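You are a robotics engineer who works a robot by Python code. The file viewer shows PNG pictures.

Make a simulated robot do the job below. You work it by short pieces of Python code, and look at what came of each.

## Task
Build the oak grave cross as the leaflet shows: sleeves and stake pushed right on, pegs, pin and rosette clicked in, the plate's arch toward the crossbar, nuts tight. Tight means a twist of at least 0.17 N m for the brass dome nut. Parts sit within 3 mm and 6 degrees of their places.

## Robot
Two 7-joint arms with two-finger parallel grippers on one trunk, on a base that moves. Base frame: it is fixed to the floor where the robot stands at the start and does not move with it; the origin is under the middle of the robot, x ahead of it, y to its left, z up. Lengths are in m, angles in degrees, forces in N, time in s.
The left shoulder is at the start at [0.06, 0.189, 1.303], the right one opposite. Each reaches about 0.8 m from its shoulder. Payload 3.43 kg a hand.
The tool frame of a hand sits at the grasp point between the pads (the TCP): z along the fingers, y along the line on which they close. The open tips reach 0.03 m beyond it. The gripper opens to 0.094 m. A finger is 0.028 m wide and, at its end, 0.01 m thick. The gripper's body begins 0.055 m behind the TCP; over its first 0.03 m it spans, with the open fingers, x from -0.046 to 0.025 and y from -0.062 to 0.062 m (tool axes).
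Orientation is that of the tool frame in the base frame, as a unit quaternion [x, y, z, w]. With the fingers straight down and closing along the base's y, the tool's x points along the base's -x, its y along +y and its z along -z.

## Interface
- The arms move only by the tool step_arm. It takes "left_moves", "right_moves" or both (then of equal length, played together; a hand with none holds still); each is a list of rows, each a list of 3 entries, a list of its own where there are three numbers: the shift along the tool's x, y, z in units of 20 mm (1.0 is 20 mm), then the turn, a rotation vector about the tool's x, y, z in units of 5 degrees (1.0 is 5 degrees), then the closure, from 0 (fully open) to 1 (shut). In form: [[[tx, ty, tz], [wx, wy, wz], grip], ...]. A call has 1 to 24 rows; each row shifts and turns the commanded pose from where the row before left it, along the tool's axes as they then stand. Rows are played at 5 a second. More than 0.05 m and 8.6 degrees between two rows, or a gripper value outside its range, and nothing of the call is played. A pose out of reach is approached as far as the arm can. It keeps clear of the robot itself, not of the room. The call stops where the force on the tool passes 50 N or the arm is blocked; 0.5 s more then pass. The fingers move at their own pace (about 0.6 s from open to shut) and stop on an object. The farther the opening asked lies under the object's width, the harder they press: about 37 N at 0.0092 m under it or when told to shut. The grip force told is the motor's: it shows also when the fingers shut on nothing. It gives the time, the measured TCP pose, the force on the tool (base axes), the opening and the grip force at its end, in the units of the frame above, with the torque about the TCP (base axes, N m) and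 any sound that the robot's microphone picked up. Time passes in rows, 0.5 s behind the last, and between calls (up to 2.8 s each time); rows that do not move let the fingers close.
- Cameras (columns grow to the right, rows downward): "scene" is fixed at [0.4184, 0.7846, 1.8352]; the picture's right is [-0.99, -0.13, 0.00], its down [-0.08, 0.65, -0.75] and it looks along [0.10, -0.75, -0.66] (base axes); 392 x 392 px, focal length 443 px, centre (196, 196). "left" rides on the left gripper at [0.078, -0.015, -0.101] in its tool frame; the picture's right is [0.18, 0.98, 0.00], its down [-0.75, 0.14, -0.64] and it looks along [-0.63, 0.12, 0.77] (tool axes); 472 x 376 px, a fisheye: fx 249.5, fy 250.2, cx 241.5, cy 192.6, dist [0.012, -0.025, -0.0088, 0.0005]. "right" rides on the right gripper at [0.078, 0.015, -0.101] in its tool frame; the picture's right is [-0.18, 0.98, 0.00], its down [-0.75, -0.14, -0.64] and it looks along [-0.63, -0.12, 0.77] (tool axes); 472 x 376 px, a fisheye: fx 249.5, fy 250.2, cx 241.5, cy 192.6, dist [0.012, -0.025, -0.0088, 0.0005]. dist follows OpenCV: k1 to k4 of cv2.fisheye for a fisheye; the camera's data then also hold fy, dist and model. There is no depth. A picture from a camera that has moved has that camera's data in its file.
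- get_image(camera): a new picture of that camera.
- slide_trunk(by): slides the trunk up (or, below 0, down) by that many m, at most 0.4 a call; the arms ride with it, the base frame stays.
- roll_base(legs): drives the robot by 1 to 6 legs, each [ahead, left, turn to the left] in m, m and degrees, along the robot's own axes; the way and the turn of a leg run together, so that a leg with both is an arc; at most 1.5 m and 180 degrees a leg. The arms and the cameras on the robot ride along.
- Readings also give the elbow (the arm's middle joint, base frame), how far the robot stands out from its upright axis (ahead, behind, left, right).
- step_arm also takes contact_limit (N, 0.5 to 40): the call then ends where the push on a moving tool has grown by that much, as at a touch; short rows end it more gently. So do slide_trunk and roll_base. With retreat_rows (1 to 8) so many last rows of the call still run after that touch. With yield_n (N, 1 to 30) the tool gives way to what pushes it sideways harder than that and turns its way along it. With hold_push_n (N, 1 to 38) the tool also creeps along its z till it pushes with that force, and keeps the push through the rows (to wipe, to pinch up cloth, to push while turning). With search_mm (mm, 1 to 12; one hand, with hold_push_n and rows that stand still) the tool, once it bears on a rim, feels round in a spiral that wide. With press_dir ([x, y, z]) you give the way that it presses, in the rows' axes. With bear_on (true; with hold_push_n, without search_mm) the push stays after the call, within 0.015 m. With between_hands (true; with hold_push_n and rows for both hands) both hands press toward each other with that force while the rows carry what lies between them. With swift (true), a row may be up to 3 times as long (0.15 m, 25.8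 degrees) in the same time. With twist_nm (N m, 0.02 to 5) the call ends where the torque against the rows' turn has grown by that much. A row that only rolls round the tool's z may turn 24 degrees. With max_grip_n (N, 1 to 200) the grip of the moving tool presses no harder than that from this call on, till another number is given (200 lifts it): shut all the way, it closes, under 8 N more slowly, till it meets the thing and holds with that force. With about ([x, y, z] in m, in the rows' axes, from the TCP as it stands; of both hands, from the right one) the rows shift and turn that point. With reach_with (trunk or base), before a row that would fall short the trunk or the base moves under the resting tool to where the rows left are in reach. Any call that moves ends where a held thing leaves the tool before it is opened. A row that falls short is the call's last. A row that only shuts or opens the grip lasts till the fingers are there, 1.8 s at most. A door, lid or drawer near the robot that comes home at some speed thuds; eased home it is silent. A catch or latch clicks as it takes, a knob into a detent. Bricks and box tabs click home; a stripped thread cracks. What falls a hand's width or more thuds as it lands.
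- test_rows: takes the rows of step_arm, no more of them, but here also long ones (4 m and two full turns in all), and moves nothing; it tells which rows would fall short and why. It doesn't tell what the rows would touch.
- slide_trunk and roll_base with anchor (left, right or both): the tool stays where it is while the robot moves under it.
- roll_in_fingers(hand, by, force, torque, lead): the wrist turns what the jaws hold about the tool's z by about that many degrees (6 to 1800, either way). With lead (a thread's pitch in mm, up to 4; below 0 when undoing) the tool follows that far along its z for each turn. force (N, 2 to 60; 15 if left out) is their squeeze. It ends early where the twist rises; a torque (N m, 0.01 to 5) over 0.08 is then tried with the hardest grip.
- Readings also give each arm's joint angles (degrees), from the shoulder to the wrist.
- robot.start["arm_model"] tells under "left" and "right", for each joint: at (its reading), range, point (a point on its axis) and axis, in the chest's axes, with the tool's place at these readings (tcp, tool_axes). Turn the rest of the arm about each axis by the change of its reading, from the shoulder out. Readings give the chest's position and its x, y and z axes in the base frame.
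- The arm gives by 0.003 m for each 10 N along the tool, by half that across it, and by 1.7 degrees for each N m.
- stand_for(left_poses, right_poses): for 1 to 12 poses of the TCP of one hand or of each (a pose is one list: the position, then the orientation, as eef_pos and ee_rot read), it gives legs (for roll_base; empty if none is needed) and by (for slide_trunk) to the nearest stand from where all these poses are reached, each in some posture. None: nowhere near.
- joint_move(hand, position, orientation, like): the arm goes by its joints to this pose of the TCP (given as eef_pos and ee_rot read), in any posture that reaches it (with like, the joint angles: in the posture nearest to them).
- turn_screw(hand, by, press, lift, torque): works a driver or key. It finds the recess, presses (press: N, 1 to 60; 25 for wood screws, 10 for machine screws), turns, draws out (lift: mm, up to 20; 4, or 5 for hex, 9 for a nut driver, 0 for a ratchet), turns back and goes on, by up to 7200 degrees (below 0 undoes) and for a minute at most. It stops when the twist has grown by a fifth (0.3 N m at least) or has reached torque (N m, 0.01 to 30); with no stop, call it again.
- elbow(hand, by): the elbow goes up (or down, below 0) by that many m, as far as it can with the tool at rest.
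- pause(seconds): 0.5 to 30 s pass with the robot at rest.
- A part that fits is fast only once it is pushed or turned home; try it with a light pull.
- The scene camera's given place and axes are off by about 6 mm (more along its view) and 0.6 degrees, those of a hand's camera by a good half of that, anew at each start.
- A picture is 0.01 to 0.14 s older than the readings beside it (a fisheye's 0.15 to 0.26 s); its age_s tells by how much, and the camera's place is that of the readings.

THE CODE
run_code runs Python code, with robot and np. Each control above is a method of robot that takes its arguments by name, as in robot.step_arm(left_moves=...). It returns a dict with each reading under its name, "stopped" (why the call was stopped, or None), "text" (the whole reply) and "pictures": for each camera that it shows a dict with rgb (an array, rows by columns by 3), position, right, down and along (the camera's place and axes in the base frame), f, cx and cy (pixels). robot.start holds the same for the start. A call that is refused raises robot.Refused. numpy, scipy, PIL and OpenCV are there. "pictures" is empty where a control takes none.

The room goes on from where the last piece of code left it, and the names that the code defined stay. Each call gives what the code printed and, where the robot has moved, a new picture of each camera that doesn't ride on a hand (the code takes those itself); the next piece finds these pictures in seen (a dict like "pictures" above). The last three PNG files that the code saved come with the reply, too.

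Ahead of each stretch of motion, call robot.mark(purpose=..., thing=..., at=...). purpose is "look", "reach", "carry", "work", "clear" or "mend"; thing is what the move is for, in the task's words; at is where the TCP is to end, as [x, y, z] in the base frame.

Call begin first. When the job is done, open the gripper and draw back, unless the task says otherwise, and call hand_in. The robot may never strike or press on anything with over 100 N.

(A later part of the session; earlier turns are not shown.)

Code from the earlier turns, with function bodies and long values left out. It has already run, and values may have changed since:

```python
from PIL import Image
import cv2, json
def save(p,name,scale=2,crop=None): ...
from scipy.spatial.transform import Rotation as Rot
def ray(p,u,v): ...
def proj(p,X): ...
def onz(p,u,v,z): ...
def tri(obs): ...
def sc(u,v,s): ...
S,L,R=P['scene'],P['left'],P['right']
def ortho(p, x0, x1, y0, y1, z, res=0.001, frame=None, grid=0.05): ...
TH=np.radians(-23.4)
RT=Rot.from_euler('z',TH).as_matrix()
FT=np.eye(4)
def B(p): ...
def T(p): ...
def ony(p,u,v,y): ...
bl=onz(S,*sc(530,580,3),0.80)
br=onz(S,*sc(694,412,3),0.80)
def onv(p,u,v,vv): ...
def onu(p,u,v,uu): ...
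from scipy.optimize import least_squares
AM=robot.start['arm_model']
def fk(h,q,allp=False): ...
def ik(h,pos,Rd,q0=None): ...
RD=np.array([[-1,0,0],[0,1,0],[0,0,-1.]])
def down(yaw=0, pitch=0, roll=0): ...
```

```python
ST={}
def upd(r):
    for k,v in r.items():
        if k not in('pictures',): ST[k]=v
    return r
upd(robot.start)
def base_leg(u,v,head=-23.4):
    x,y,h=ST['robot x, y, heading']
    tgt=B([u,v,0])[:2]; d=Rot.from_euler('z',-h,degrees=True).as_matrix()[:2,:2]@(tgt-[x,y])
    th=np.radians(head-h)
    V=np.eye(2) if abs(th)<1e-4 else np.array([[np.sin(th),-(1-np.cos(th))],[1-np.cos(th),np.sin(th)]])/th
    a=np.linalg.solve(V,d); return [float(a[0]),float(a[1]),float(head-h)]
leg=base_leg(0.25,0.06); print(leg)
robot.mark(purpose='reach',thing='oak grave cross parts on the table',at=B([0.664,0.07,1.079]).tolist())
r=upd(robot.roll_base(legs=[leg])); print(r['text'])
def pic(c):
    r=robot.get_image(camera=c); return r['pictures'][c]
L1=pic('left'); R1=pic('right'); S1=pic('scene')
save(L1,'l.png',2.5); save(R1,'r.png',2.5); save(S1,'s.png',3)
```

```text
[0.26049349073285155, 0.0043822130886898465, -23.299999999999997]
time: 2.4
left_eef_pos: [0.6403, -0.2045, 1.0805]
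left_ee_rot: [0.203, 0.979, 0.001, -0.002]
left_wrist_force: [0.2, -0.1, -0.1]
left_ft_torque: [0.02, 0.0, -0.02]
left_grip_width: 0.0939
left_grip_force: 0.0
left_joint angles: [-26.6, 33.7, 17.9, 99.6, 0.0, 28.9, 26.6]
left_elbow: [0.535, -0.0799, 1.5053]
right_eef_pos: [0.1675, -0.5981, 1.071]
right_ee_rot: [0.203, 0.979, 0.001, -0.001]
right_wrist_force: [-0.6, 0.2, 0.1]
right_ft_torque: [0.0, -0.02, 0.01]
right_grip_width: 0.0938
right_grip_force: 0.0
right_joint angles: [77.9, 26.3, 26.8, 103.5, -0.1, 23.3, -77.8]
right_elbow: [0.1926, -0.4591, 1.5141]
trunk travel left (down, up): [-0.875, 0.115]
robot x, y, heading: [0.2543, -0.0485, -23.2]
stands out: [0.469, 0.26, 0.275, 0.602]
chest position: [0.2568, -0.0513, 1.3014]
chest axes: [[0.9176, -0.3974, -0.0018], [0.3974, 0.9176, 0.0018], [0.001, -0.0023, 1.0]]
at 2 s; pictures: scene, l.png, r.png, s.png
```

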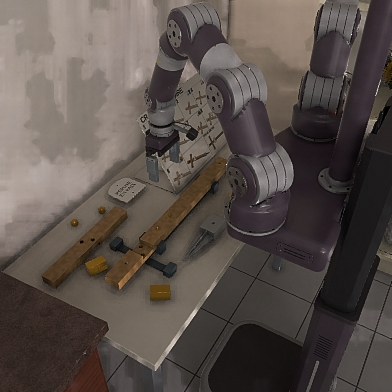

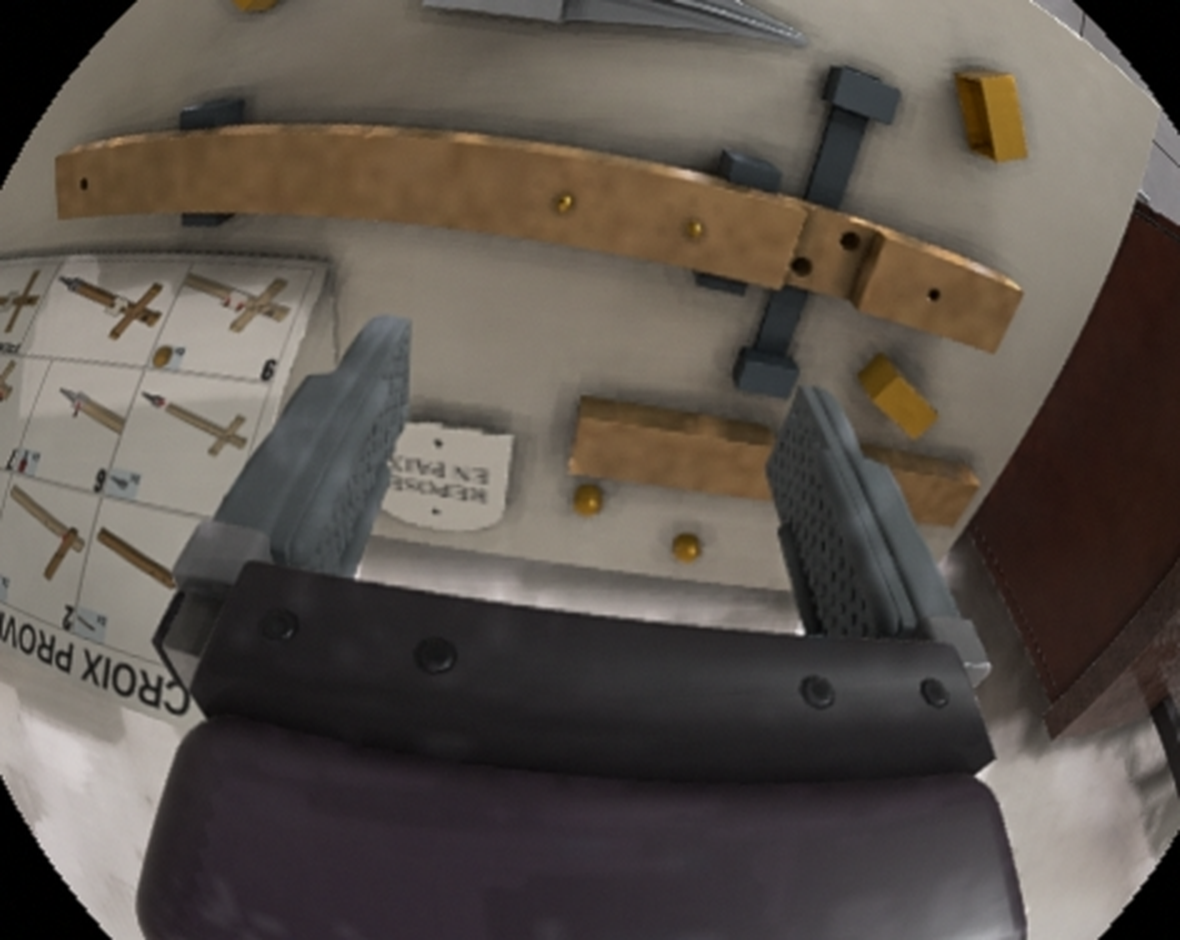

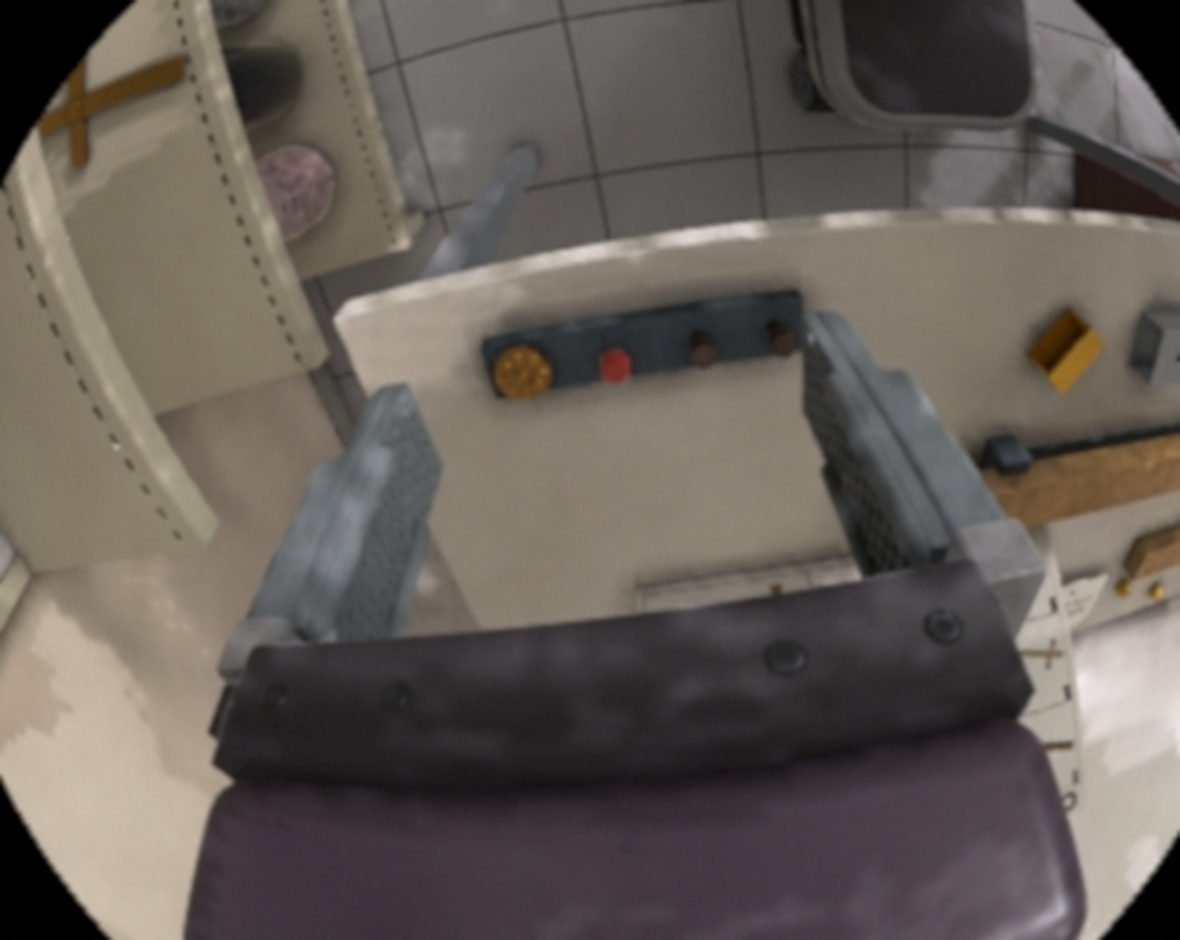

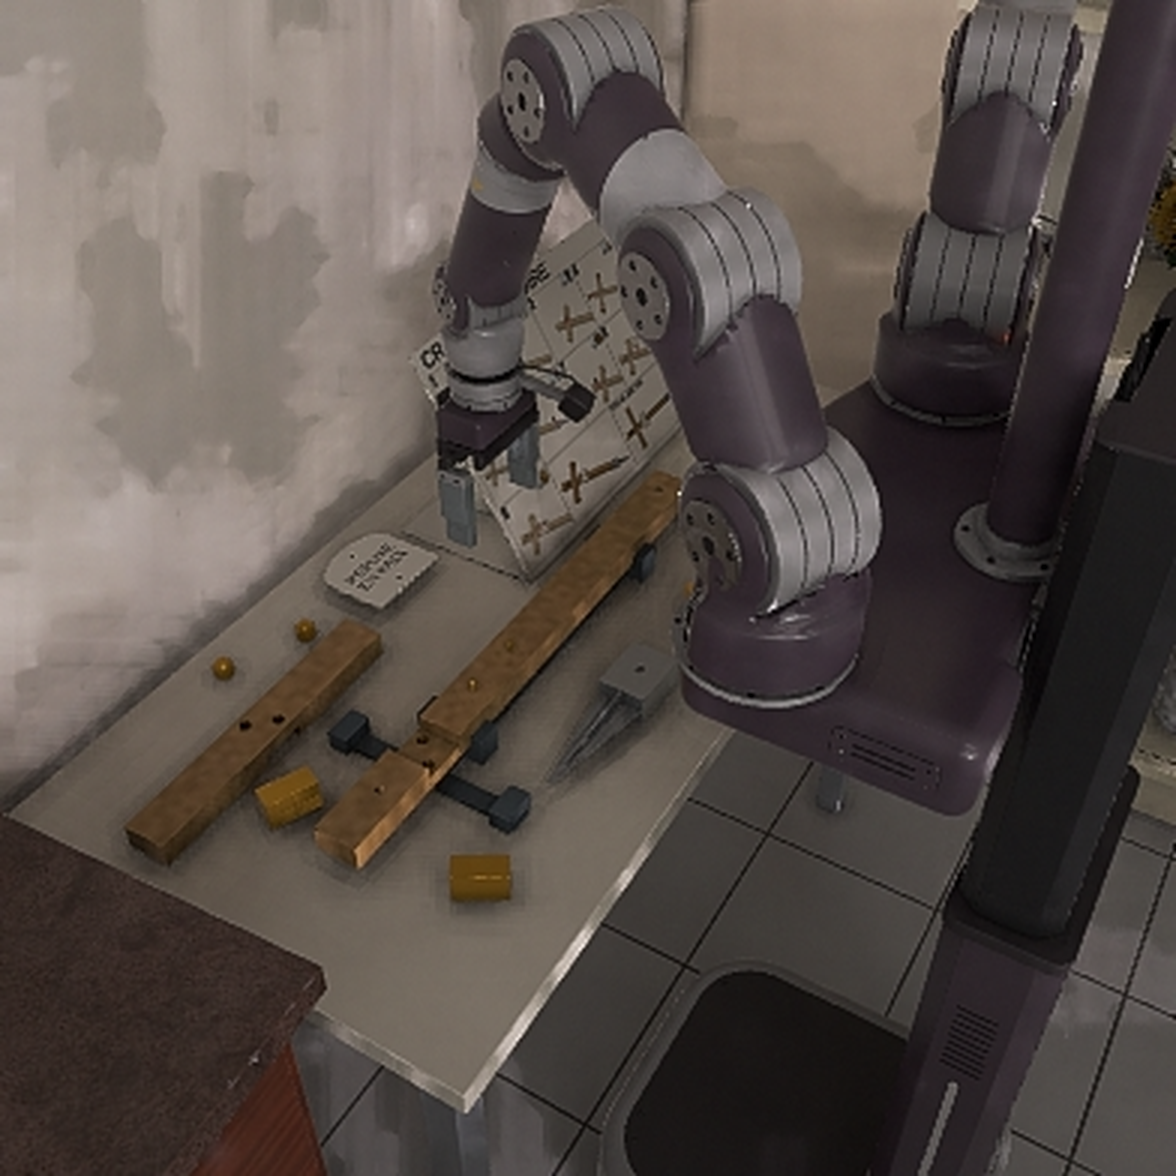

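```python
def planeview(p,o,ex,ey,w,h,res):
    a=np.arange(0,w,res); b=np.arange(0,h,res)
    A,Bv=np.meshgrid(a,b)
    pts=np.asarray(o)+A[...,None]*np.asarray(ex)+Bv[...,None]*np.asarray(ey)
    uv=proj(p,pts@RT.T).astype(np.float32)
    return cv2.remap(p['rgb'],uv[...,0],uv[...,1],cv2.INTER_LANCZOS4)
tl=np.array([0.8937,-0.1067,1.0619]); blT=np.array([0.743,-0.1067,0.8])
ey=(blT-tl)/np.linalg.norm(blT-tl); ex=np.array([0,-1.,0])
Image.fromarray(planeview(L1,tl-0.02*ex-0.02*ey,ex,ey,0.47,0.35,0.00035)).save('a.png')
Image.fromarray(planeview(S,tl-0.02*ex-0.02*ey,ex,ey,0.47,0.35,0.00035)).save('b.png')
Image.fromarray(ortho(L1,0.48,1.02,-0.4,0.5,0.85,res=0.0006,frame=FT)).save('o.png')
```

```text
at 2 s; pictures: a.png, b.png, o.png
```

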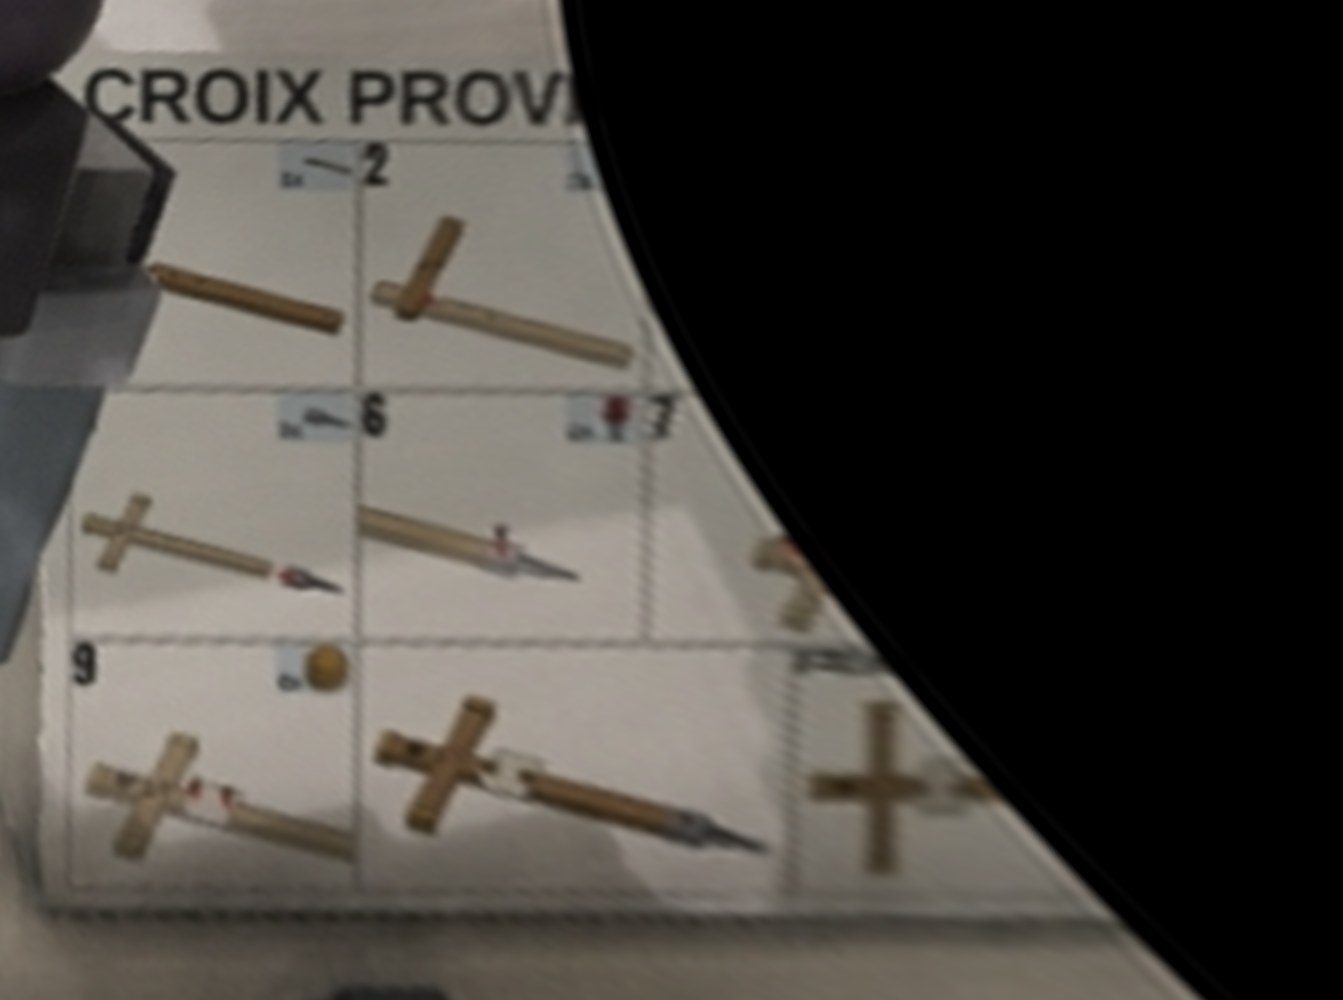

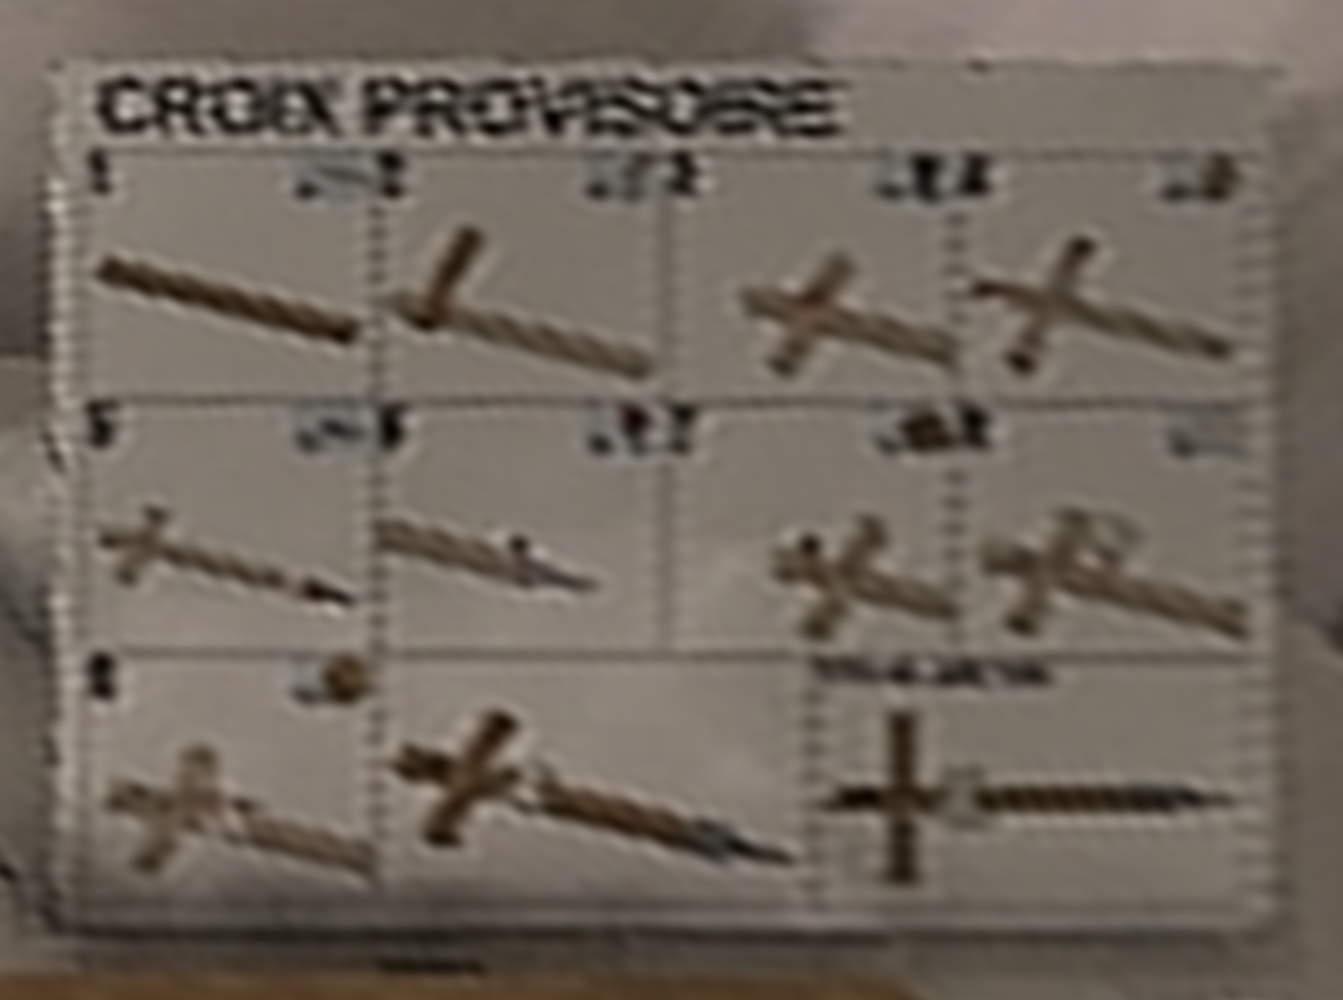

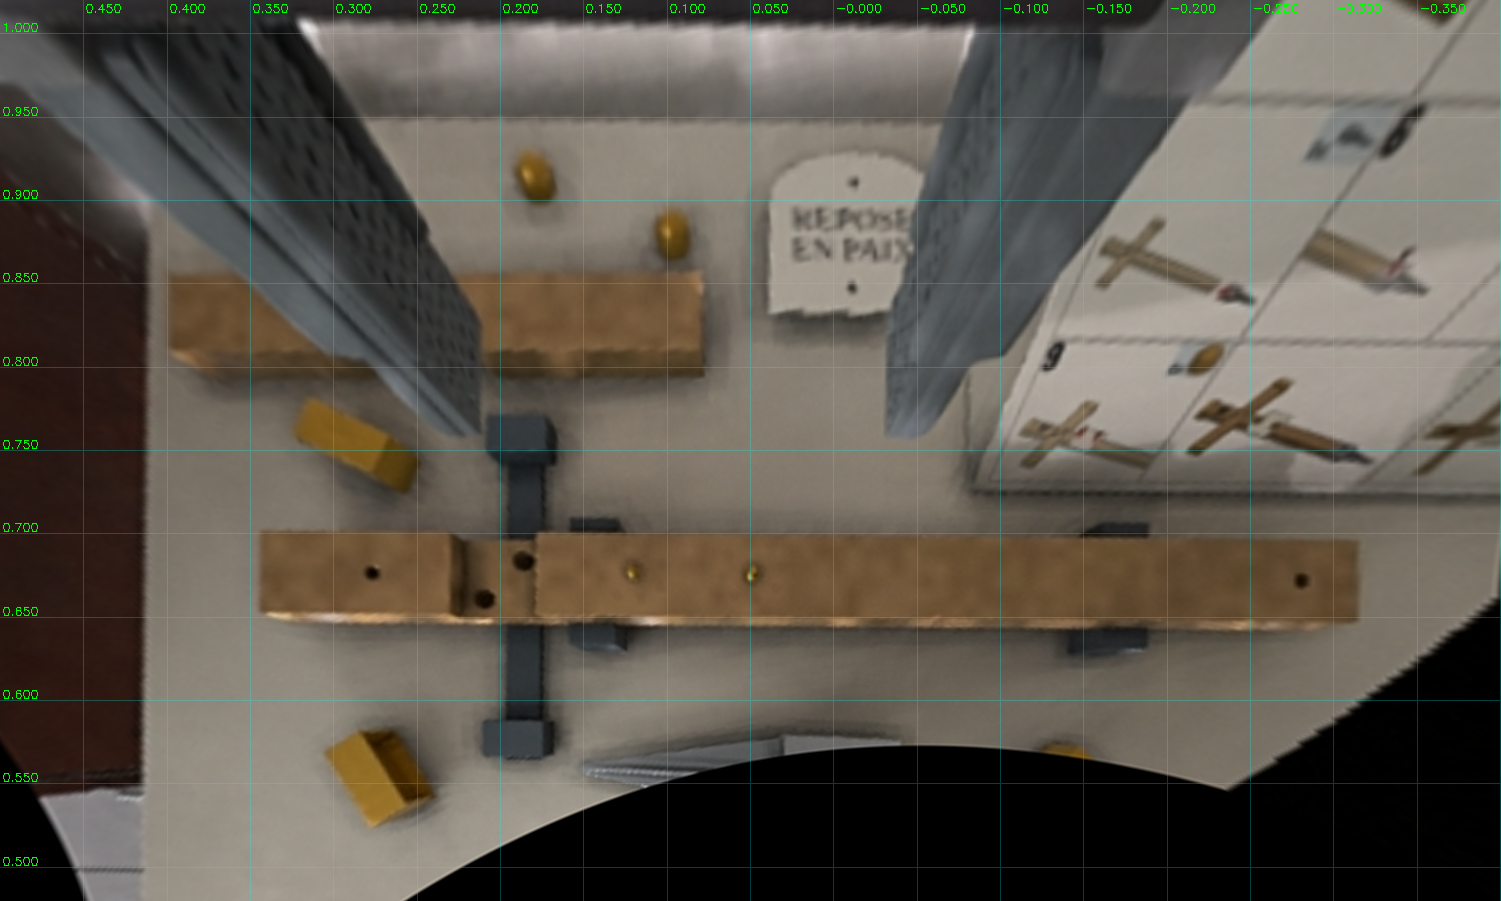

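```python
from scipy.spatial.transform import Slerp
GRIP={'left':0.0,'right':0.0}
def pose(h):
    return T(ST[h+'_eef_pos']), RT.T@Rot.from_quat(ST[h+'_ee_rot']).as_matrix()
def cl(w): return float(np.clip(1-w/0.094,0,1))
def path(h,wps,vmax=0.04,wmax=8.0,blend=0.04,n=None,start=None,ease=True):
    # wps: list of (pos,R,grip); returns sampled poses
    p0,R0=start if start else pose(h)
    Pp=[p0]+[np.asarray(w[0],float) for w in wps]; Rs=[R0]; G=[GRIP[h]]
    for w in wps:
        Rs.append(w[1] if w[1] is not None else Rs[-1]); G.append(w[2] if len(w)>2 and w[2] is not None else G[-1])
    Rr=Rot.from_matrix(np.array(Rs))
    c=[max(np.linalg.norm(Pp[i+1]-Pp[i])/vmax,np.degrees((Rr[i].inv()*Rr[i+1]).magnitude())/wmax,1e-3) for i in range(len(wps))]
    s=np.r_[0,np.cumsum(c)]; tot=s[-1]; sl=Slerp(s,Rr); Pp=np.array(Pp)
    def at(x):
        x=min(max(x,0),tot)
        lin=lambda y:np.array([np.interp(y,s,Pp[:,k]) for k in range(3)])
        p=lin(x)
        for i in range(1,len(s)-1):
            b=min(blend/vmax,c[i-1]/2,c[i]/2)
            if b>0 and abs(x-s[i])<b:
                t=(x-s[i]+b)/(2*b); p=(1-t)**2*lin(s[i]-b)+2*t*(1-t)*Pp[i]+t*t*lin(s[i]+b)
        return p,sl(x).as_matrix(),float(np.interp(x,s,G))
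    if n is None: n=int(np.ceil(tot+(1.5 if ease else -1e-6))); n=max(n,1)
    w=np.ones(n)
    if ease and n>=4: w[0]=w[-1]=0.45; w[1]=w[-2]=0.85
    xs=np.cumsum(w)/w.sum()*tot
    return [(p0,R0,G[0])]+[at(x) for x in xs]
def torows(ps):
    rows=[]
    for (pa,Ra,_),(pb,Rb,g) in zip(ps[:-1],ps[1:]):
        rows.append([(Ra.T@(pb-pa)/0.02).tolist(),(np.degrees(Rot.from_matrix(Ra.T@Rb).as_rotvec())/5).tolist(),float(np.clip(g,0,1))])
    return rows
def ypr(Rm):
    E=Rm@RD.T; yaw=np.degrees(np.arctan2(E[1,0],E[0,0])); return np.round(yaw,2),np.round(Rm[:,2],4)
def show(h):
    p,Rm=pose(h)
    print(h,'T',np.round(p,4),'yaw,z',*ypr(Rm),'F',np.round(T(ST[h+'_wrist_force']),1),'M',np.round(T(ST[h+'_ft_torque']),2),'w',ST[h+'_grip_width'],'gf',ST[h+'_grip_force'],'q',ST[h+'_joint angles'])
KNOWN=('time','left_','right_','trunk travel','robot x','stands out','chest ')
def extra(r):
    t=[l for l in r['text'].split('\n') if not l.startswith(KNOWN)]
    if t or r.get('stopped'): print('>>',r.get('stopped'),'|',' / '.join(t))
def play(rowsd,**kw):
    n=max(len(v) for v in rowsd.values())
    for h,v in rowsd.items():
        while len(v)<n: v.append([[0,0,0],[0,0,0],v[-1][2]])
    k=int(np.ceil(n/24)); m=int(np.ceil(n/k))
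    for i in range(0,n,m):
        r=upd(robot.step_arm(**{h+'_moves':v[i:i+m] for h,v in rowsd.items()},**kw)); extra(r)
        for h,v in rowsd.items(): GRIP[h]=v[i:i+m][-1][2]
        if r['stopped']: break
    for h in rowsd: show(h)
    return r
def go(h,wps,vmax=0.04,wmax=8.0,blend=0.04,n=None,ease=True,hold=0,**kw):
    rows=torows(path(h,wps,vmax,wmax,blend,n,ease=ease))
    rows+=[[[0,0,0],[0,0,0],rows[-1][2]] for _ in range(hold)]
    return play({h:rows},**kw)
def test(h,wps,**kw):
    rows=torows(path(h,wps,**kw))
    if len(rows)>24: rows=torows(path(h,wps,n=24,**kw))
    r=robot.test_rows(**{h+'_moves':rows}); print(r['text'])
def mark(purpose,thing,at): robot.mark(purpose=purpose,thing=thing,at=[round(float(x),4) for x in B(at)])
PICS={'S':S,'L0':L,'R0':R,'L1':L1,'R1':R1}
for k,p in PICS.items(): p['cam']={'S':'scene','L':'left','R':'right'}[k[0]]
def snap(c,name):
    r=robot.get_image(camera=c); p=r['pictures'][c]; p['cam']=c
    if c!='scene': p['tcp']=pose(c); p['w']=ST[c+'_grip_width']
    PICS[name]=p; return p
wp=[([0.838,0.205,0.94],down(-90),cl(0.078))]
test('left',wp)
mark('reach','crossbar',wp[-1][0])
r=go('left',wp)
save(snap('left','L2'),'l.png',2.5)
```

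```text
every row is in reach
>> None | left joints allow a turn about the tool's z of: [80.0, -250.0]
left T [0.836  0.2068 0.9417] yaw,z -89.86 [ 0.0005  0.0044 -1.    ] F [-0.3 -0.3  0.2] M [-0.    0.03  0.  ] w 0.078 gf 0.0 q [-4.2, 76.1, 7.2, 54.8, -0.3, 41.8, -85.3]
at 6 s; pictures: scene, l.png
```

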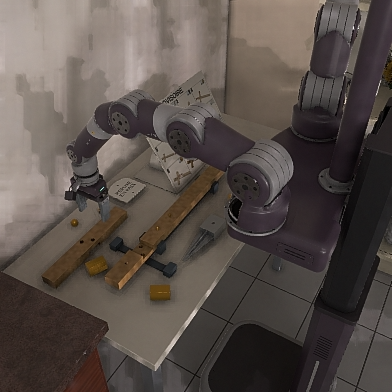

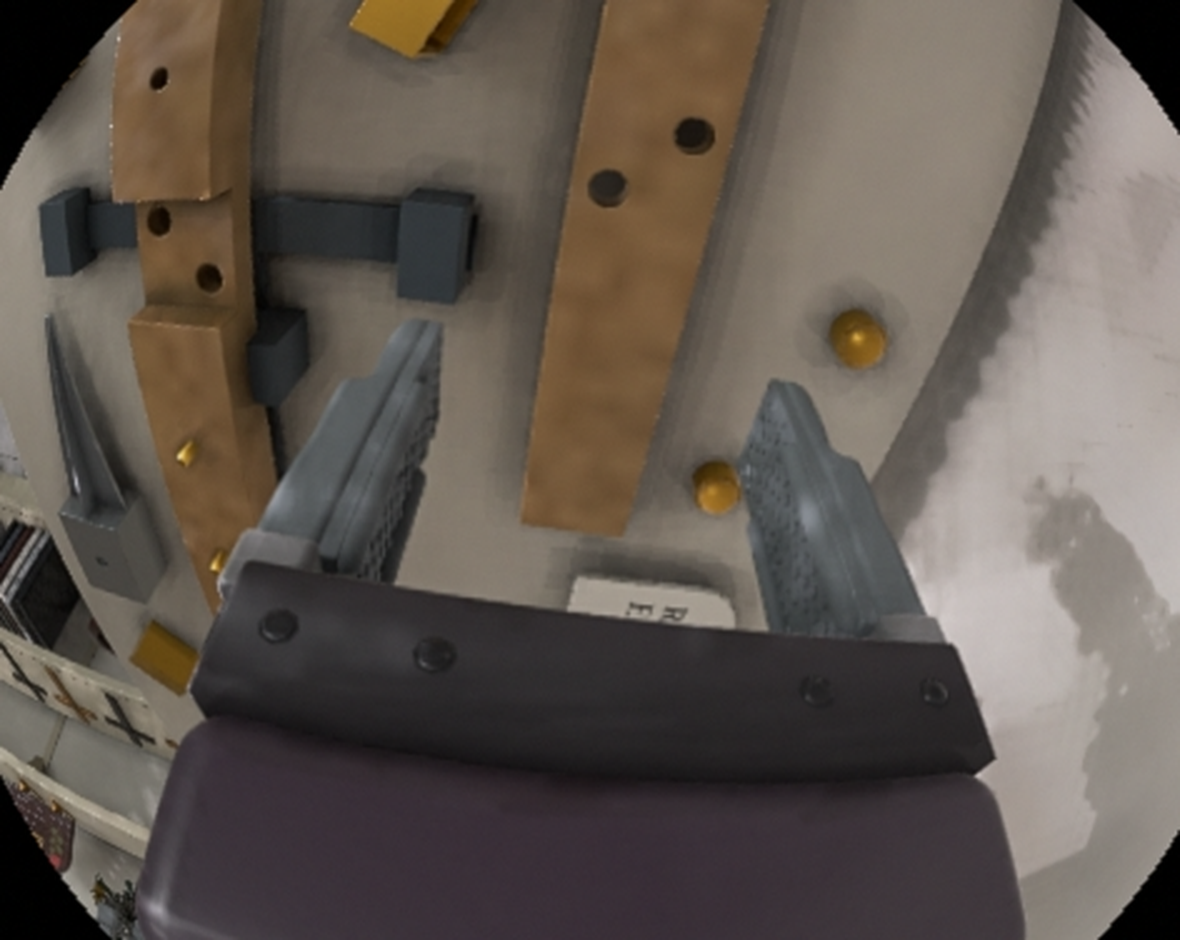

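```python
def blob(p,u,v,r,mode='dark',frac=0.5):
    # centroid of a blob near (u,v) in native px
    im=p['rgb'].astype(float); k=6
    x0,y0=int(round(u))-r,int(round(v))-r
    x0=max(x0,0); y0=max(y0,0)
    c=im[y0:y0+2*r+1,x0:x0+2*r+1]
    c=cv2.resize(c,None,fx=k,fy=k,interpolation=cv2.INTER_CUBIC)
    g={'dark':lambda:-c[...,0],'yellow':lambda:(c[...,0]-c[...,2])/(c[...,0]+c[...,2]+10),'red':lambda:(c[...,0]-c[...,1]),'grey':lambda:-c.mean(-1)}[mode]()
    bg=np.median(np.r_[g[0],g[-1],g[:,0],g[:,-1]])
    cy,cx=int((v-y0+0.5)*k),int((u-x0+0.5)*k); w=int(1.5*k)
    pk=g[max(cy-w,0):cy+w,max(cx-w,0):cx+w].max()
    m=(g>bg+(pk-bg)*frac).astype(np.uint8)
    n,lab,st,ce=cv2.connectedComponentsWithStats(m)
    d=[np.hypot(ce[i][0]-cx,ce[i][1]-cy) for i in range(1,n)]; i=1+int(np.argmin(d))
    cnt=max(cv2.findContours((lab==i).astype(np.uint8),0,1)[0],key=cv2.contourArea); M=cv2.moments(cv2.convexHull(cnt))
    return (M['m10']/M['m00']+0.5)/k-0.5+x0,(M['m01']/M['m00']+0.5)/k-0.5+y0
OBS=[]
def ob(pn,fn,u,v,s,r=0,mode='dark',sig=None):
    uu,vv=sc(u,v,s)
    if r: uu,vv=blob(PICS[pn],uu,vv,r,mode)
    OBS[:]=[o for o in OBS if not(o[0]==pn and o[1]==fn)]
    OBS.append((pn,fn,uu,vv,sig or (0.35 if r else 0.7)))
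def sheet(name,sel=None,r=12,k=7,cols=8):
    tiles=[]
    for pn,fn,u,v,sg in OBS:
        if sel and pn not in sel: continue
        M=np.array([[k,0,(r-u)*k],[0,k,(r-v)*k]],float)
        t=cv2.warpAffine(PICS[pn]['rgb'],M,(2*r*k,2*r*k),flags=cv2.INTER_CUBIC); t=np.clip(t*1.3,0,255).astype(np.uint8)
        cv2.drawMarker(t,(r*k,r*k),(0,255,0),0,10,1); cv2.putText(t,pn+' '+fn,(2,12),0,0.4,(0,255,255),1); tiles.append(t)
    while len(tiles)%cols: tiles.append(np.zeros_like(tiles[0]))
    Image.fromarray(np.vstack([np.hstack(tiles[i:i+cols]) for i in range(0,len(tiles),cols)])).save(name)
for a in [('S','ros',378,790,3,3),('L0','ros',501,585,2.5,4),('L1','ros',934,295,2.5,5),('L2','ros',158,78,2.5,7),
 ('L0','hA',444,533,2.5,5),('L1','hA',850,241,2.5,6),('L2','hA',158,221,2.5,8),
 ('S','hB',422,740,3,3),('L0','hB',407,537,2.5,4),('L1','hB',802,266,2.5,6),('L2','hB',208,277,2.5,8),
 ('S','pin',657,489,3,3),('L1','pin',84,184,2.5,4),
 ('S','stk',640,668,3,3),('L0','stk',226,283,2.5,5),('L2','stk',101,562,2.5,4),
 ('S','cb1',245,725,3,4),('S','cb2',280,719,3,3),('L2','cb1',694,135,2.5,11),('L2','cb2',607,188,2.5,11)]: ob(*a)
for a in [('S','n1',223,668,3,6),('S','n2',305,629,3,6),('L1','n1',686,547,2.5,9),('L1','n2',588,499,2.5,8),('L2','n1',858,339,2.5,16),('L2','n2',716,487,2.5,14)]: ob(*a,mode='yellow',sig=0.6)
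for a in [('L1','cbe1',571,459,2.5),('L1','cbe2',584,509,2.5)][:0]: ob(*a)
for a in [('L1','nc1',807,207,2.5),('L2','nc1',131,322,2.5),('L1','nc2',783,288,2.5),('L2','nc2',220,323,2.5),('L1','nc3',882,232,2.5),('L2','nc3',113,198,2.5),('L1','nc4',859,307,2.5),('L2','nc4',210,197,2.5),
  ('L1','tip',804,40,2.5),('L2','tip',49,316,2.5)]: ob(*a)
sheet('a.png')
```

```text
at 6 s; pictures: a.png
```

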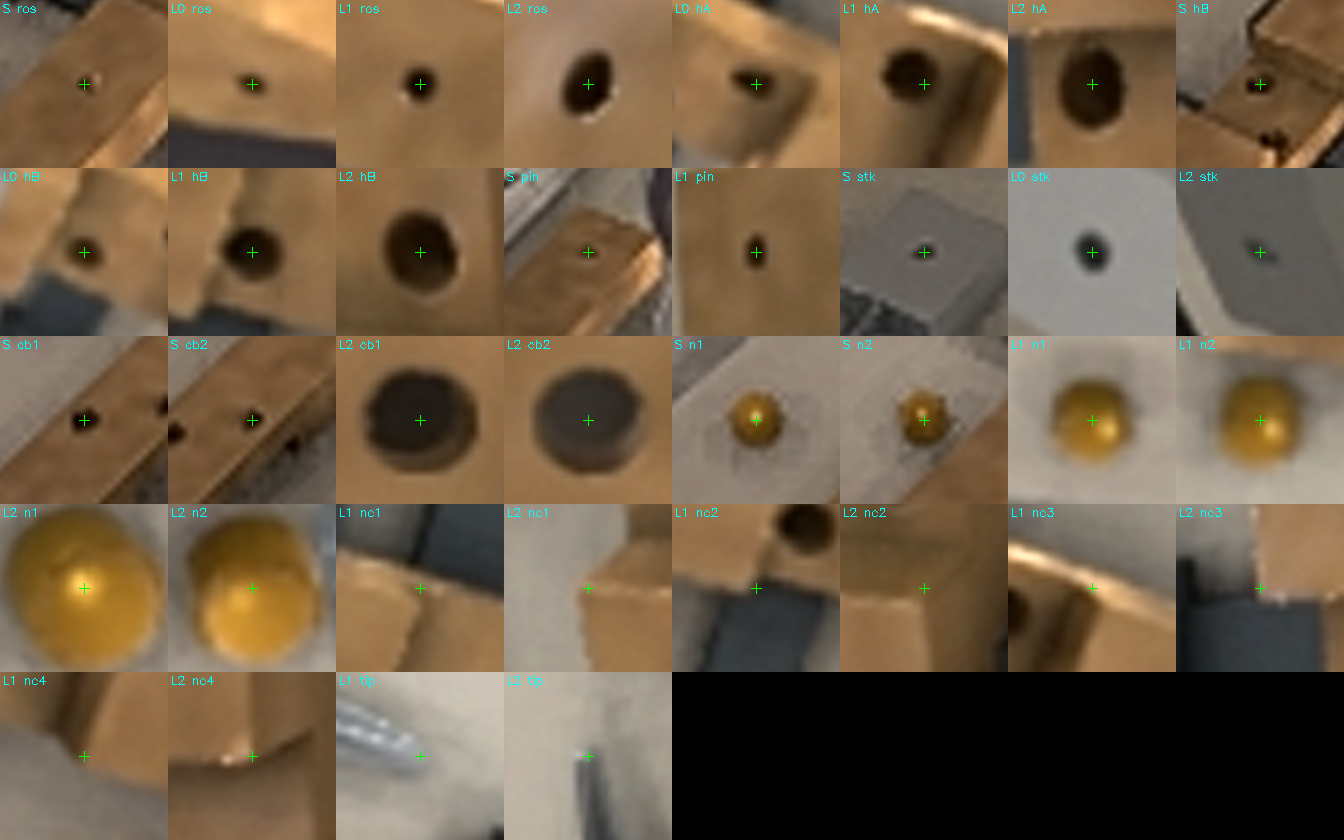

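```python
def nudge(pn,fn,du,dv):
    for i,o in enumerate(OBS):
        if o[0]==pn and o[1]==fn: OBS[i]=(pn,fn,o[2]+du,o[3]+dv,o[4])
for a in [('L0','hA',-.7,-.4),('L1','hA',-2,-1.3),('L2','hA',0,.4),('L2','nc1',-1.1,.4),('L1','nc2',.1,-.7),('L2','nc2',.1,1.6),('L1','nc3',1.3,1.1),('L2','nc3',-.3,1.6),('L1','nc4',0,.6),('L2','nc4',-.3,.9),('L1','nc1',.4,.4)]: nudge(*a)
CAL={'scene':np.zeros(6),'left':np.zeros(6),'right':np.zeros(6)}; PN={}; PTS={}
def corr(p,c,e=None):
    Rc=np.array([p['right'],p['down'],p['along']]).T
    Rc=Rot.from_matrix(Rc).as_matrix()
    q=dict(p); pos=np.array(p['position'])+Rc@c[:3]; R2=Rc@Rot.from_rotvec(c[3:]).as_matrix()
    if e is not None:
        piv=pos+Rc@np.array([0,0.078*0.75+0.101*-0.64,0.078*0.63+0.101*0.77])  # about the TCP
        E=Rot.from_rotvec(e[3:]).as_matrix(); pos=piv+E@(pos-piv)+e[:3]; R2=E@R2
    q['position']=pos; q['right'],q['down'],q['along']=R2.T
    return q
def C(n): 
    p=PICS[n]; return corr(p,CAL[p['cam']],PN.get(n))
SIGP,SIGR=0.0005,np.radians(0.12)
EXTRA=[]
def bundle(verbose=True):
    from collections import Counter
    cnt=Counter(o[1] for o in OBS); obs=[o for o in OBS if cnt[o[1]]>=2]
    fns=sorted({o[1] for o in obs}); pns=sorted({o[0] for o in obs if PICS[o[0]]['cam']!='scene'}); cams=['scene','left','right']
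    X0=[tri([(C(o[0]),o[2],o[3]) for o in obs if o[1]==f])[0] for f in fns]
    x0=np.r_[np.concatenate([CAL[c] for c in cams]),np.concatenate([PN.get(n,np.zeros(6)) for n in pns]),np.concatenate(X0)]
    byp={}
    for o in obs: byp.setdefault(o[0],[]).append(o)
    def un(x):
        return {c:x[6*i:6*i+6] for i,c in enumerate(cams)},{n:x[18+6*i:24+6*i] for i,n in enumerate(pns)},dict(zip(fns,x[18+6*len(pns):].reshape(-1,3)))
    def f(x):
        cal,pn,pts=un(x); res=[]
        for n,os in byp.items():
            q=corr(PICS[n],cal[PICS[n]['cam']],pn.get(n))
            uv=proj(q,np.array([pts[o[1]] for o in os]))
            res.append(((uv-np.array([o[2:4] for o in os]))/np.array([[o[4]] for o in os])).ravel())
        res.append(cal['scene']/np.r_[.004,.004,.008,[np.radians(.45)]*3])
        for c in cams[1:]: res.append(cal[c]/np.r_[.0025,.0025,.004,[np.radians(.3)]*3])
        for n in pns: res.append(pn[n]/np.r_[[SIGP]*3,[SIGR]*3])
        for e in EXTRA: res.append(np.atleast_1d(e(cal,pn,pts)))
        return np.concatenate(res)
    s=least_squares(f,x0,loss='soft_l1',f_scale=2.0,x_scale=0.001)
    cal,pn,pts=un(s.x); CAL.update(cal); PN.update(pn); PTS.update({k:T(v) for k,v in pts.items()})
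    sd=np.sqrt(np.diag(np.linalg.inv(s.jac.T@s.jac))); sc_,sp_,sx_=un(sd)
    for c in cams: print(c,np.round(cal[c][:3]*1000,1),np.round(np.degrees(cal[c][3:]),2),'sd',np.round(sc_[c][:3]*1000,1),np.round(np.degrees(sc_[c][3:]),2))
    if verbose:
        for fn in fns:
            if verbose is not True and fn not in verbose: continue
            print(fn,np.round(PTS[fn],4),'sd',np.round(sx_[fn]*1000,1),{o[0]:np.round(proj(C(o[0]),pts[fn])-o[2:4],1).tolist() for o in obs if o[1]==fn})
    print('cost',s.cost,len(s.fun)-len(s.x))
bundle()
```

```text
scene [ 0.8 -0.5  2. ] [-0.   -0.19  0.12] sd [3.6 3.6 5.3] [0.17 0.15 0.27]
left [ 1.6 -1.1 -2.2] [-0.11  0.11 -0.12] sd [1.5 2.1 2.7] [0.18 0.21 0.18]
right [ 0. -0.  0.] [-0. -0.  0.] sd [2.5 2.5 4. ] [0.3 0.3 0.3]
cb1 [0.8566 0.265  0.8309] sd [1.2 1.3 4.3] {'S': [-0.0, 0.0], 'L2': [-0.0, 0.0]}
cb2 [0.8324 0.2406 0.8299] sd [1.1 1.2 4.2] {'S': [-0.4, 0.2], 'L2': [-0.1, 0.1]}
hA [0.6604 0.2173 0.8378] sd [1.1 1.  3.3] {'L0': [0.4, 0.2], 'L1': [0.1, -0.1], 'L2': [0.2, 0.3]}
hB [0.6838 0.1931 0.8377] sd [1.  0.9 3.3] {'S': [-0.1, -0.0], 'L0': [-0.2, 0.1], 'L1': [0.4, -0.3], 'L2': [0.2, 0.1]}
n1 [0.9527 0.1975 0.808 ] sd [1.6 1.6 4.2] {'S': [0.1, -0.2], 'L1': [-0.1, 0.1], 'L2': [0.0, -0.1]}
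n2 [0.9141 0.1043 0.8081] sd [1.2 1.5 3.9] {'S': [0.2, -0.3], 'L1': [-0.0, 0.1], 'L2': [-0.0, -0.2]}
nc1 [0.647  0.179  0.8524] sd [1.3 1.1 3.4] {'L1': [-0.7, 0.3], 'L2': [-0.5, -0.4]}
nc2 [0.6958 0.18   0.8521] sd [1.2 1.1 3.5] {'L1': [-0.6, 0.3], 'L2': [-0.3, -0.3]}
nc3 [0.6473 0.2308 0.8523] sd [1.4 1.2 3.4] {'L1': [0.3, -0.1], 'L2': [0.2, 0.1]}
nc4 [0.6965 0.2308 0.8533] sd [1.3 1.1 3.5] {'L1': [-0.5, 0.1], 'L2': [-0.2, -0.2]}
pin [ 0.6708 -0.2801  0.8501] sd [1.6 8.5 8.8] {'S': [-0.1, 0.1], 'L1': [-0.1, -0.0]}
ros [0.6729 0.2772 0.8533] sd [1.2 1.1 3.3] {'S': [0.4, -0.1], 'L0': [-0.1, -0.0], 'L1': [0.0, 0.1], 'L2': [0.0, -0.2]}
stk [ 0.5446 -0.0074  0.8363] sd [1.  1.1 3.4] {'S': [0.0, 0.1], 'L0': [-0.1, 0.0], 'L2': [-0.0, -0.0]}
tip [0.5531 0.1613 0.8189] sd [1.6 1.3 3.6] {'L1': [-0.0, 0.0], 'L2': [-0.0, -0.0]}
cost 8.349967143453778 30
at 6 s; pictures: none, as the robot has not moved
```

```python
def top(n,u0,u1,v0,v1,z,name,res=None,grid=0.01,gain=1.0):
    res=res or max(u1-u0,v1-v0)/1100
    im=ortho(C(n),u0,u1,v0,v1,z,res=res,frame=FT,grid=0)
    im=np.clip(im*gain,0,255).astype(np.uint8); ov=im.copy()
    st=max(1,int(np.ceil(48*res/grid)))
    for i in range(int(np.ceil(u0/grid)),int(np.floor(u1/grid))+1):
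        r=int(round((u1-i*grid)/res)); cv2.line(ov,(0,r),(im.shape[1],r),(0,255,255),1)
    for i in range(int(np.ceil(v0/grid)),int(np.floor(v1/grid))+1):
        c=int(round((v1-i*grid)/res)); cv2.line(ov,(c,0),(c,im.shape[0]),(0,255,255),1)
    im=cv2.addWeighted(im,0.82,ov,0.18,0)
    for i in range(int(np.ceil(u0/grid)),int(np.floor(u1/grid))+1):
        if i%st==0: cv2.putText(im,'%.3f'%(i*grid),(2,int(round((u1-i*grid)/res))+4),0,0.4,(0,255,0),1)
    for i in range(int(np.ceil(v0/grid)),int(np.floor(v1/grid))+1):
        if i%st==0: cv2.putText(im,'%.3f'%(i*grid),(int(round((v1-i*grid)/res))-20,12),0,0.4,(0,255,0),1)
    if name: Image.fromarray(im).save(name)
    return im
def at(n,u,v,z,s=2.5): return T(onz(C(n),*sc(u,v,s),z))
def edge(n,a,b,z,half=0.004,N=25,ch=None):
    # find an edge near the segment a-b (table uv) in plane z; returns points
    p=C(n); a=np.array(a,float); b=np.array(b,float); d=(b-a)/np.linalg.norm(b-a); nr=np.array([-d[1],d[0]])
    ts=np.linspace(0,1,N); os=np.arange(-half,half,0.0001)
    pts=a+ts[:,None,None]*(b-a)+os[None,:,None]*nr
    pts=np.concatenate([pts,np.full(pts.shape[:2]+(1,),z)],-1)
    uv=proj(p,pts@RT.T).astype(np.float32)
    im=cv2.remap(p['rgb'].astype(np.float32),uv[...,0],uv[...,1],cv2.INTER_CUBIC)
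    im=cv2.GaussianBlur(im,(0,0),sigmaX=3,sigmaY=0.6)
    g=np.gradient(im,axis=1); g=np.linalg.norm(g,axis=-1) if ch is None else np.abs(g@np.array(ch,float))
    o=os[np.argmax(g[:,3:-3],1)+3]; m=np.ones(N,bool)
    for _ in range(4):
        c=np.polyfit(ts[m],o[m],1); e=o-np.polyval(c,ts); m=np.abs(e)<max(2*np.median(np.abs(e))*1.5,0.0001)
    return np.round(a+nr*c[1],4),np.round(b+nr*(c[0]+c[1]),4),round(float(np.std(e[m])*1000),2)
top('L2',0.62,0.98,0.03,0.33,0.8305,'a.png')
print(edge('L2',(0.8195,0.10),(0.8195,0.29),0.8305,ch=(1,0,-1)),edge('L2',(0.8695,0.10),(0.8695,0.29),0.8305,ch=(1,0,-1)))
print(edge('L2',(0.825,0.083),(0.865,0.083),0.8305,ch=(1,0,-1)))
print('cheek', tri([(C('L1'),*sc(697,283,2.5)),(C('L2'),*sc(269,372,2.5))]),tri([(C('L1'),*sc(744,294,2.5)),(C('L2'),*sc(277,342,2.5))]))
for z in (0.82,0.83,0.84): print(z,at('L2',277,342,z),at('L1',744,294,z),at('L2',400,204,z),at('L1',797,368,z))
```

```text
(array([0.8204, 0.1   ]), array([0.8196, 0.29  ]), 0.1) (array([0.8707, 0.1   ]), array([0.8695, 0.29  ]), 0.15)
(array([0.825 , 0.0828]), array([0.865 , 0.0825]), 0.43)
cheek (array([ 0.706 , -0.1514,  0.829 ]), [[4.0, -2.4], [4.2, 4.7]]) (array([ 0.7189, -0.1311,  0.8343]), [[-0.0, 0.0], [-0.0, -0.0]])
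0.82 [0.7043 0.1567 0.82  ] [0.7169 0.1698 0.82  ] [0.759  0.2219 0.82  ] [0.7603 0.2225 0.82  ]
0.83 [0.7095 0.1626 0.83  ] [0.7133 0.1666 0.83  ] [0.7618 0.2248 0.83  ] [0.7555 0.2179 0.83  ]
0.84 [0.7148 0.1685 0.84  ] [0.7098 0.1634 0.84  ] [0.7646 0.2278 0.84  ] [0.7508 0.2132 0.84  ]
at 6 s; pictures: a.png
```

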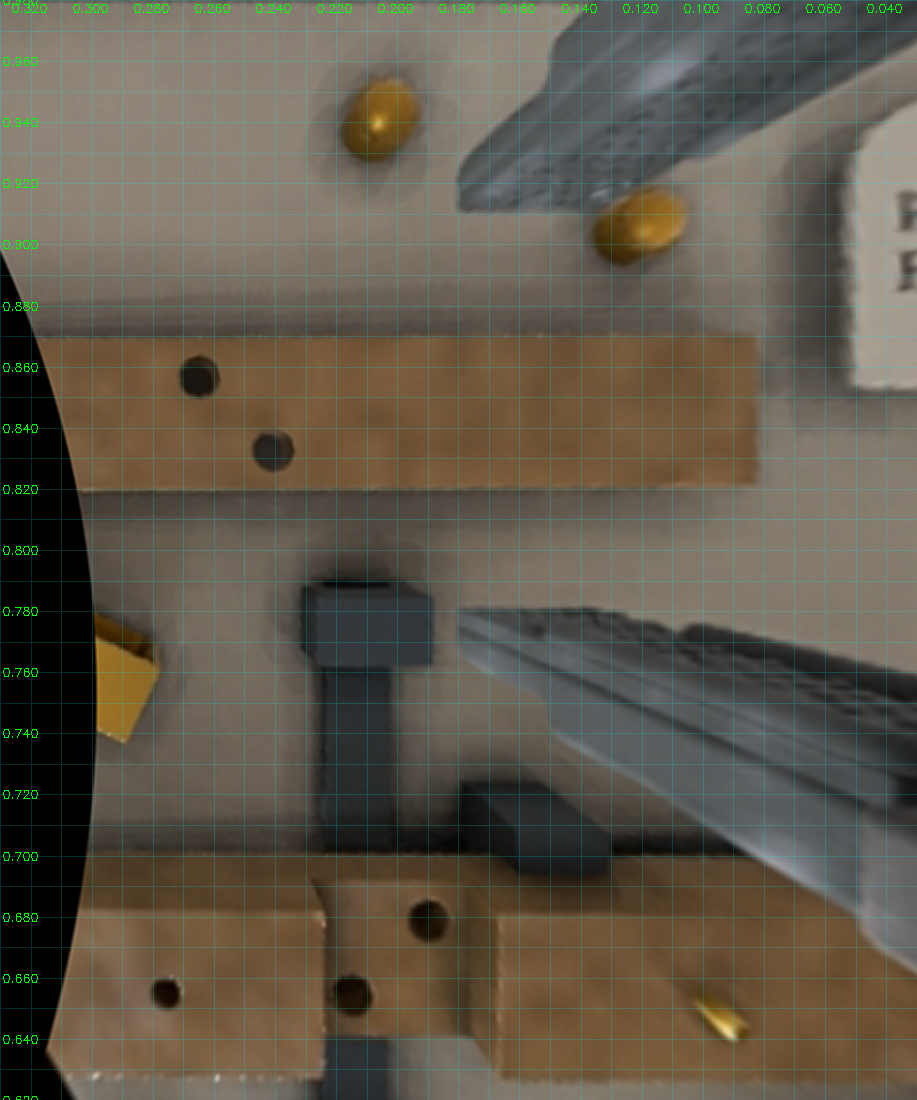

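```python
g=np.array([0.8450,0.1980,0.838])
wp=[(g+[0,0,0.05],down(-89.7),cl(0.074)),(g,down(-89.7),cl(0.074))]
test('left',wp,vmax=0.03)
mark('reach','crossbar',g)
r=go('left',wp,vmax=0.03)
save(snap('left','L3'),'l.png',2.5)
```

```text
every row is in reach
>> None | left joints allow a turn about the tool's z of: [80.0, -250.0]
left T [0.8447 0.1974 0.838 ] yaw,z -89.86 [ 0.0017 -0.0011 -1.    ] F [-0.4  0.2 -0.2] M [-0.01  0.02 -0.02] w 0.074 gf 0.1 q [-5.1, 108.7, -5.5, 24.5, 0.0, 52.2, -84.7]
at 8 s; pictures: scene, l.png
```

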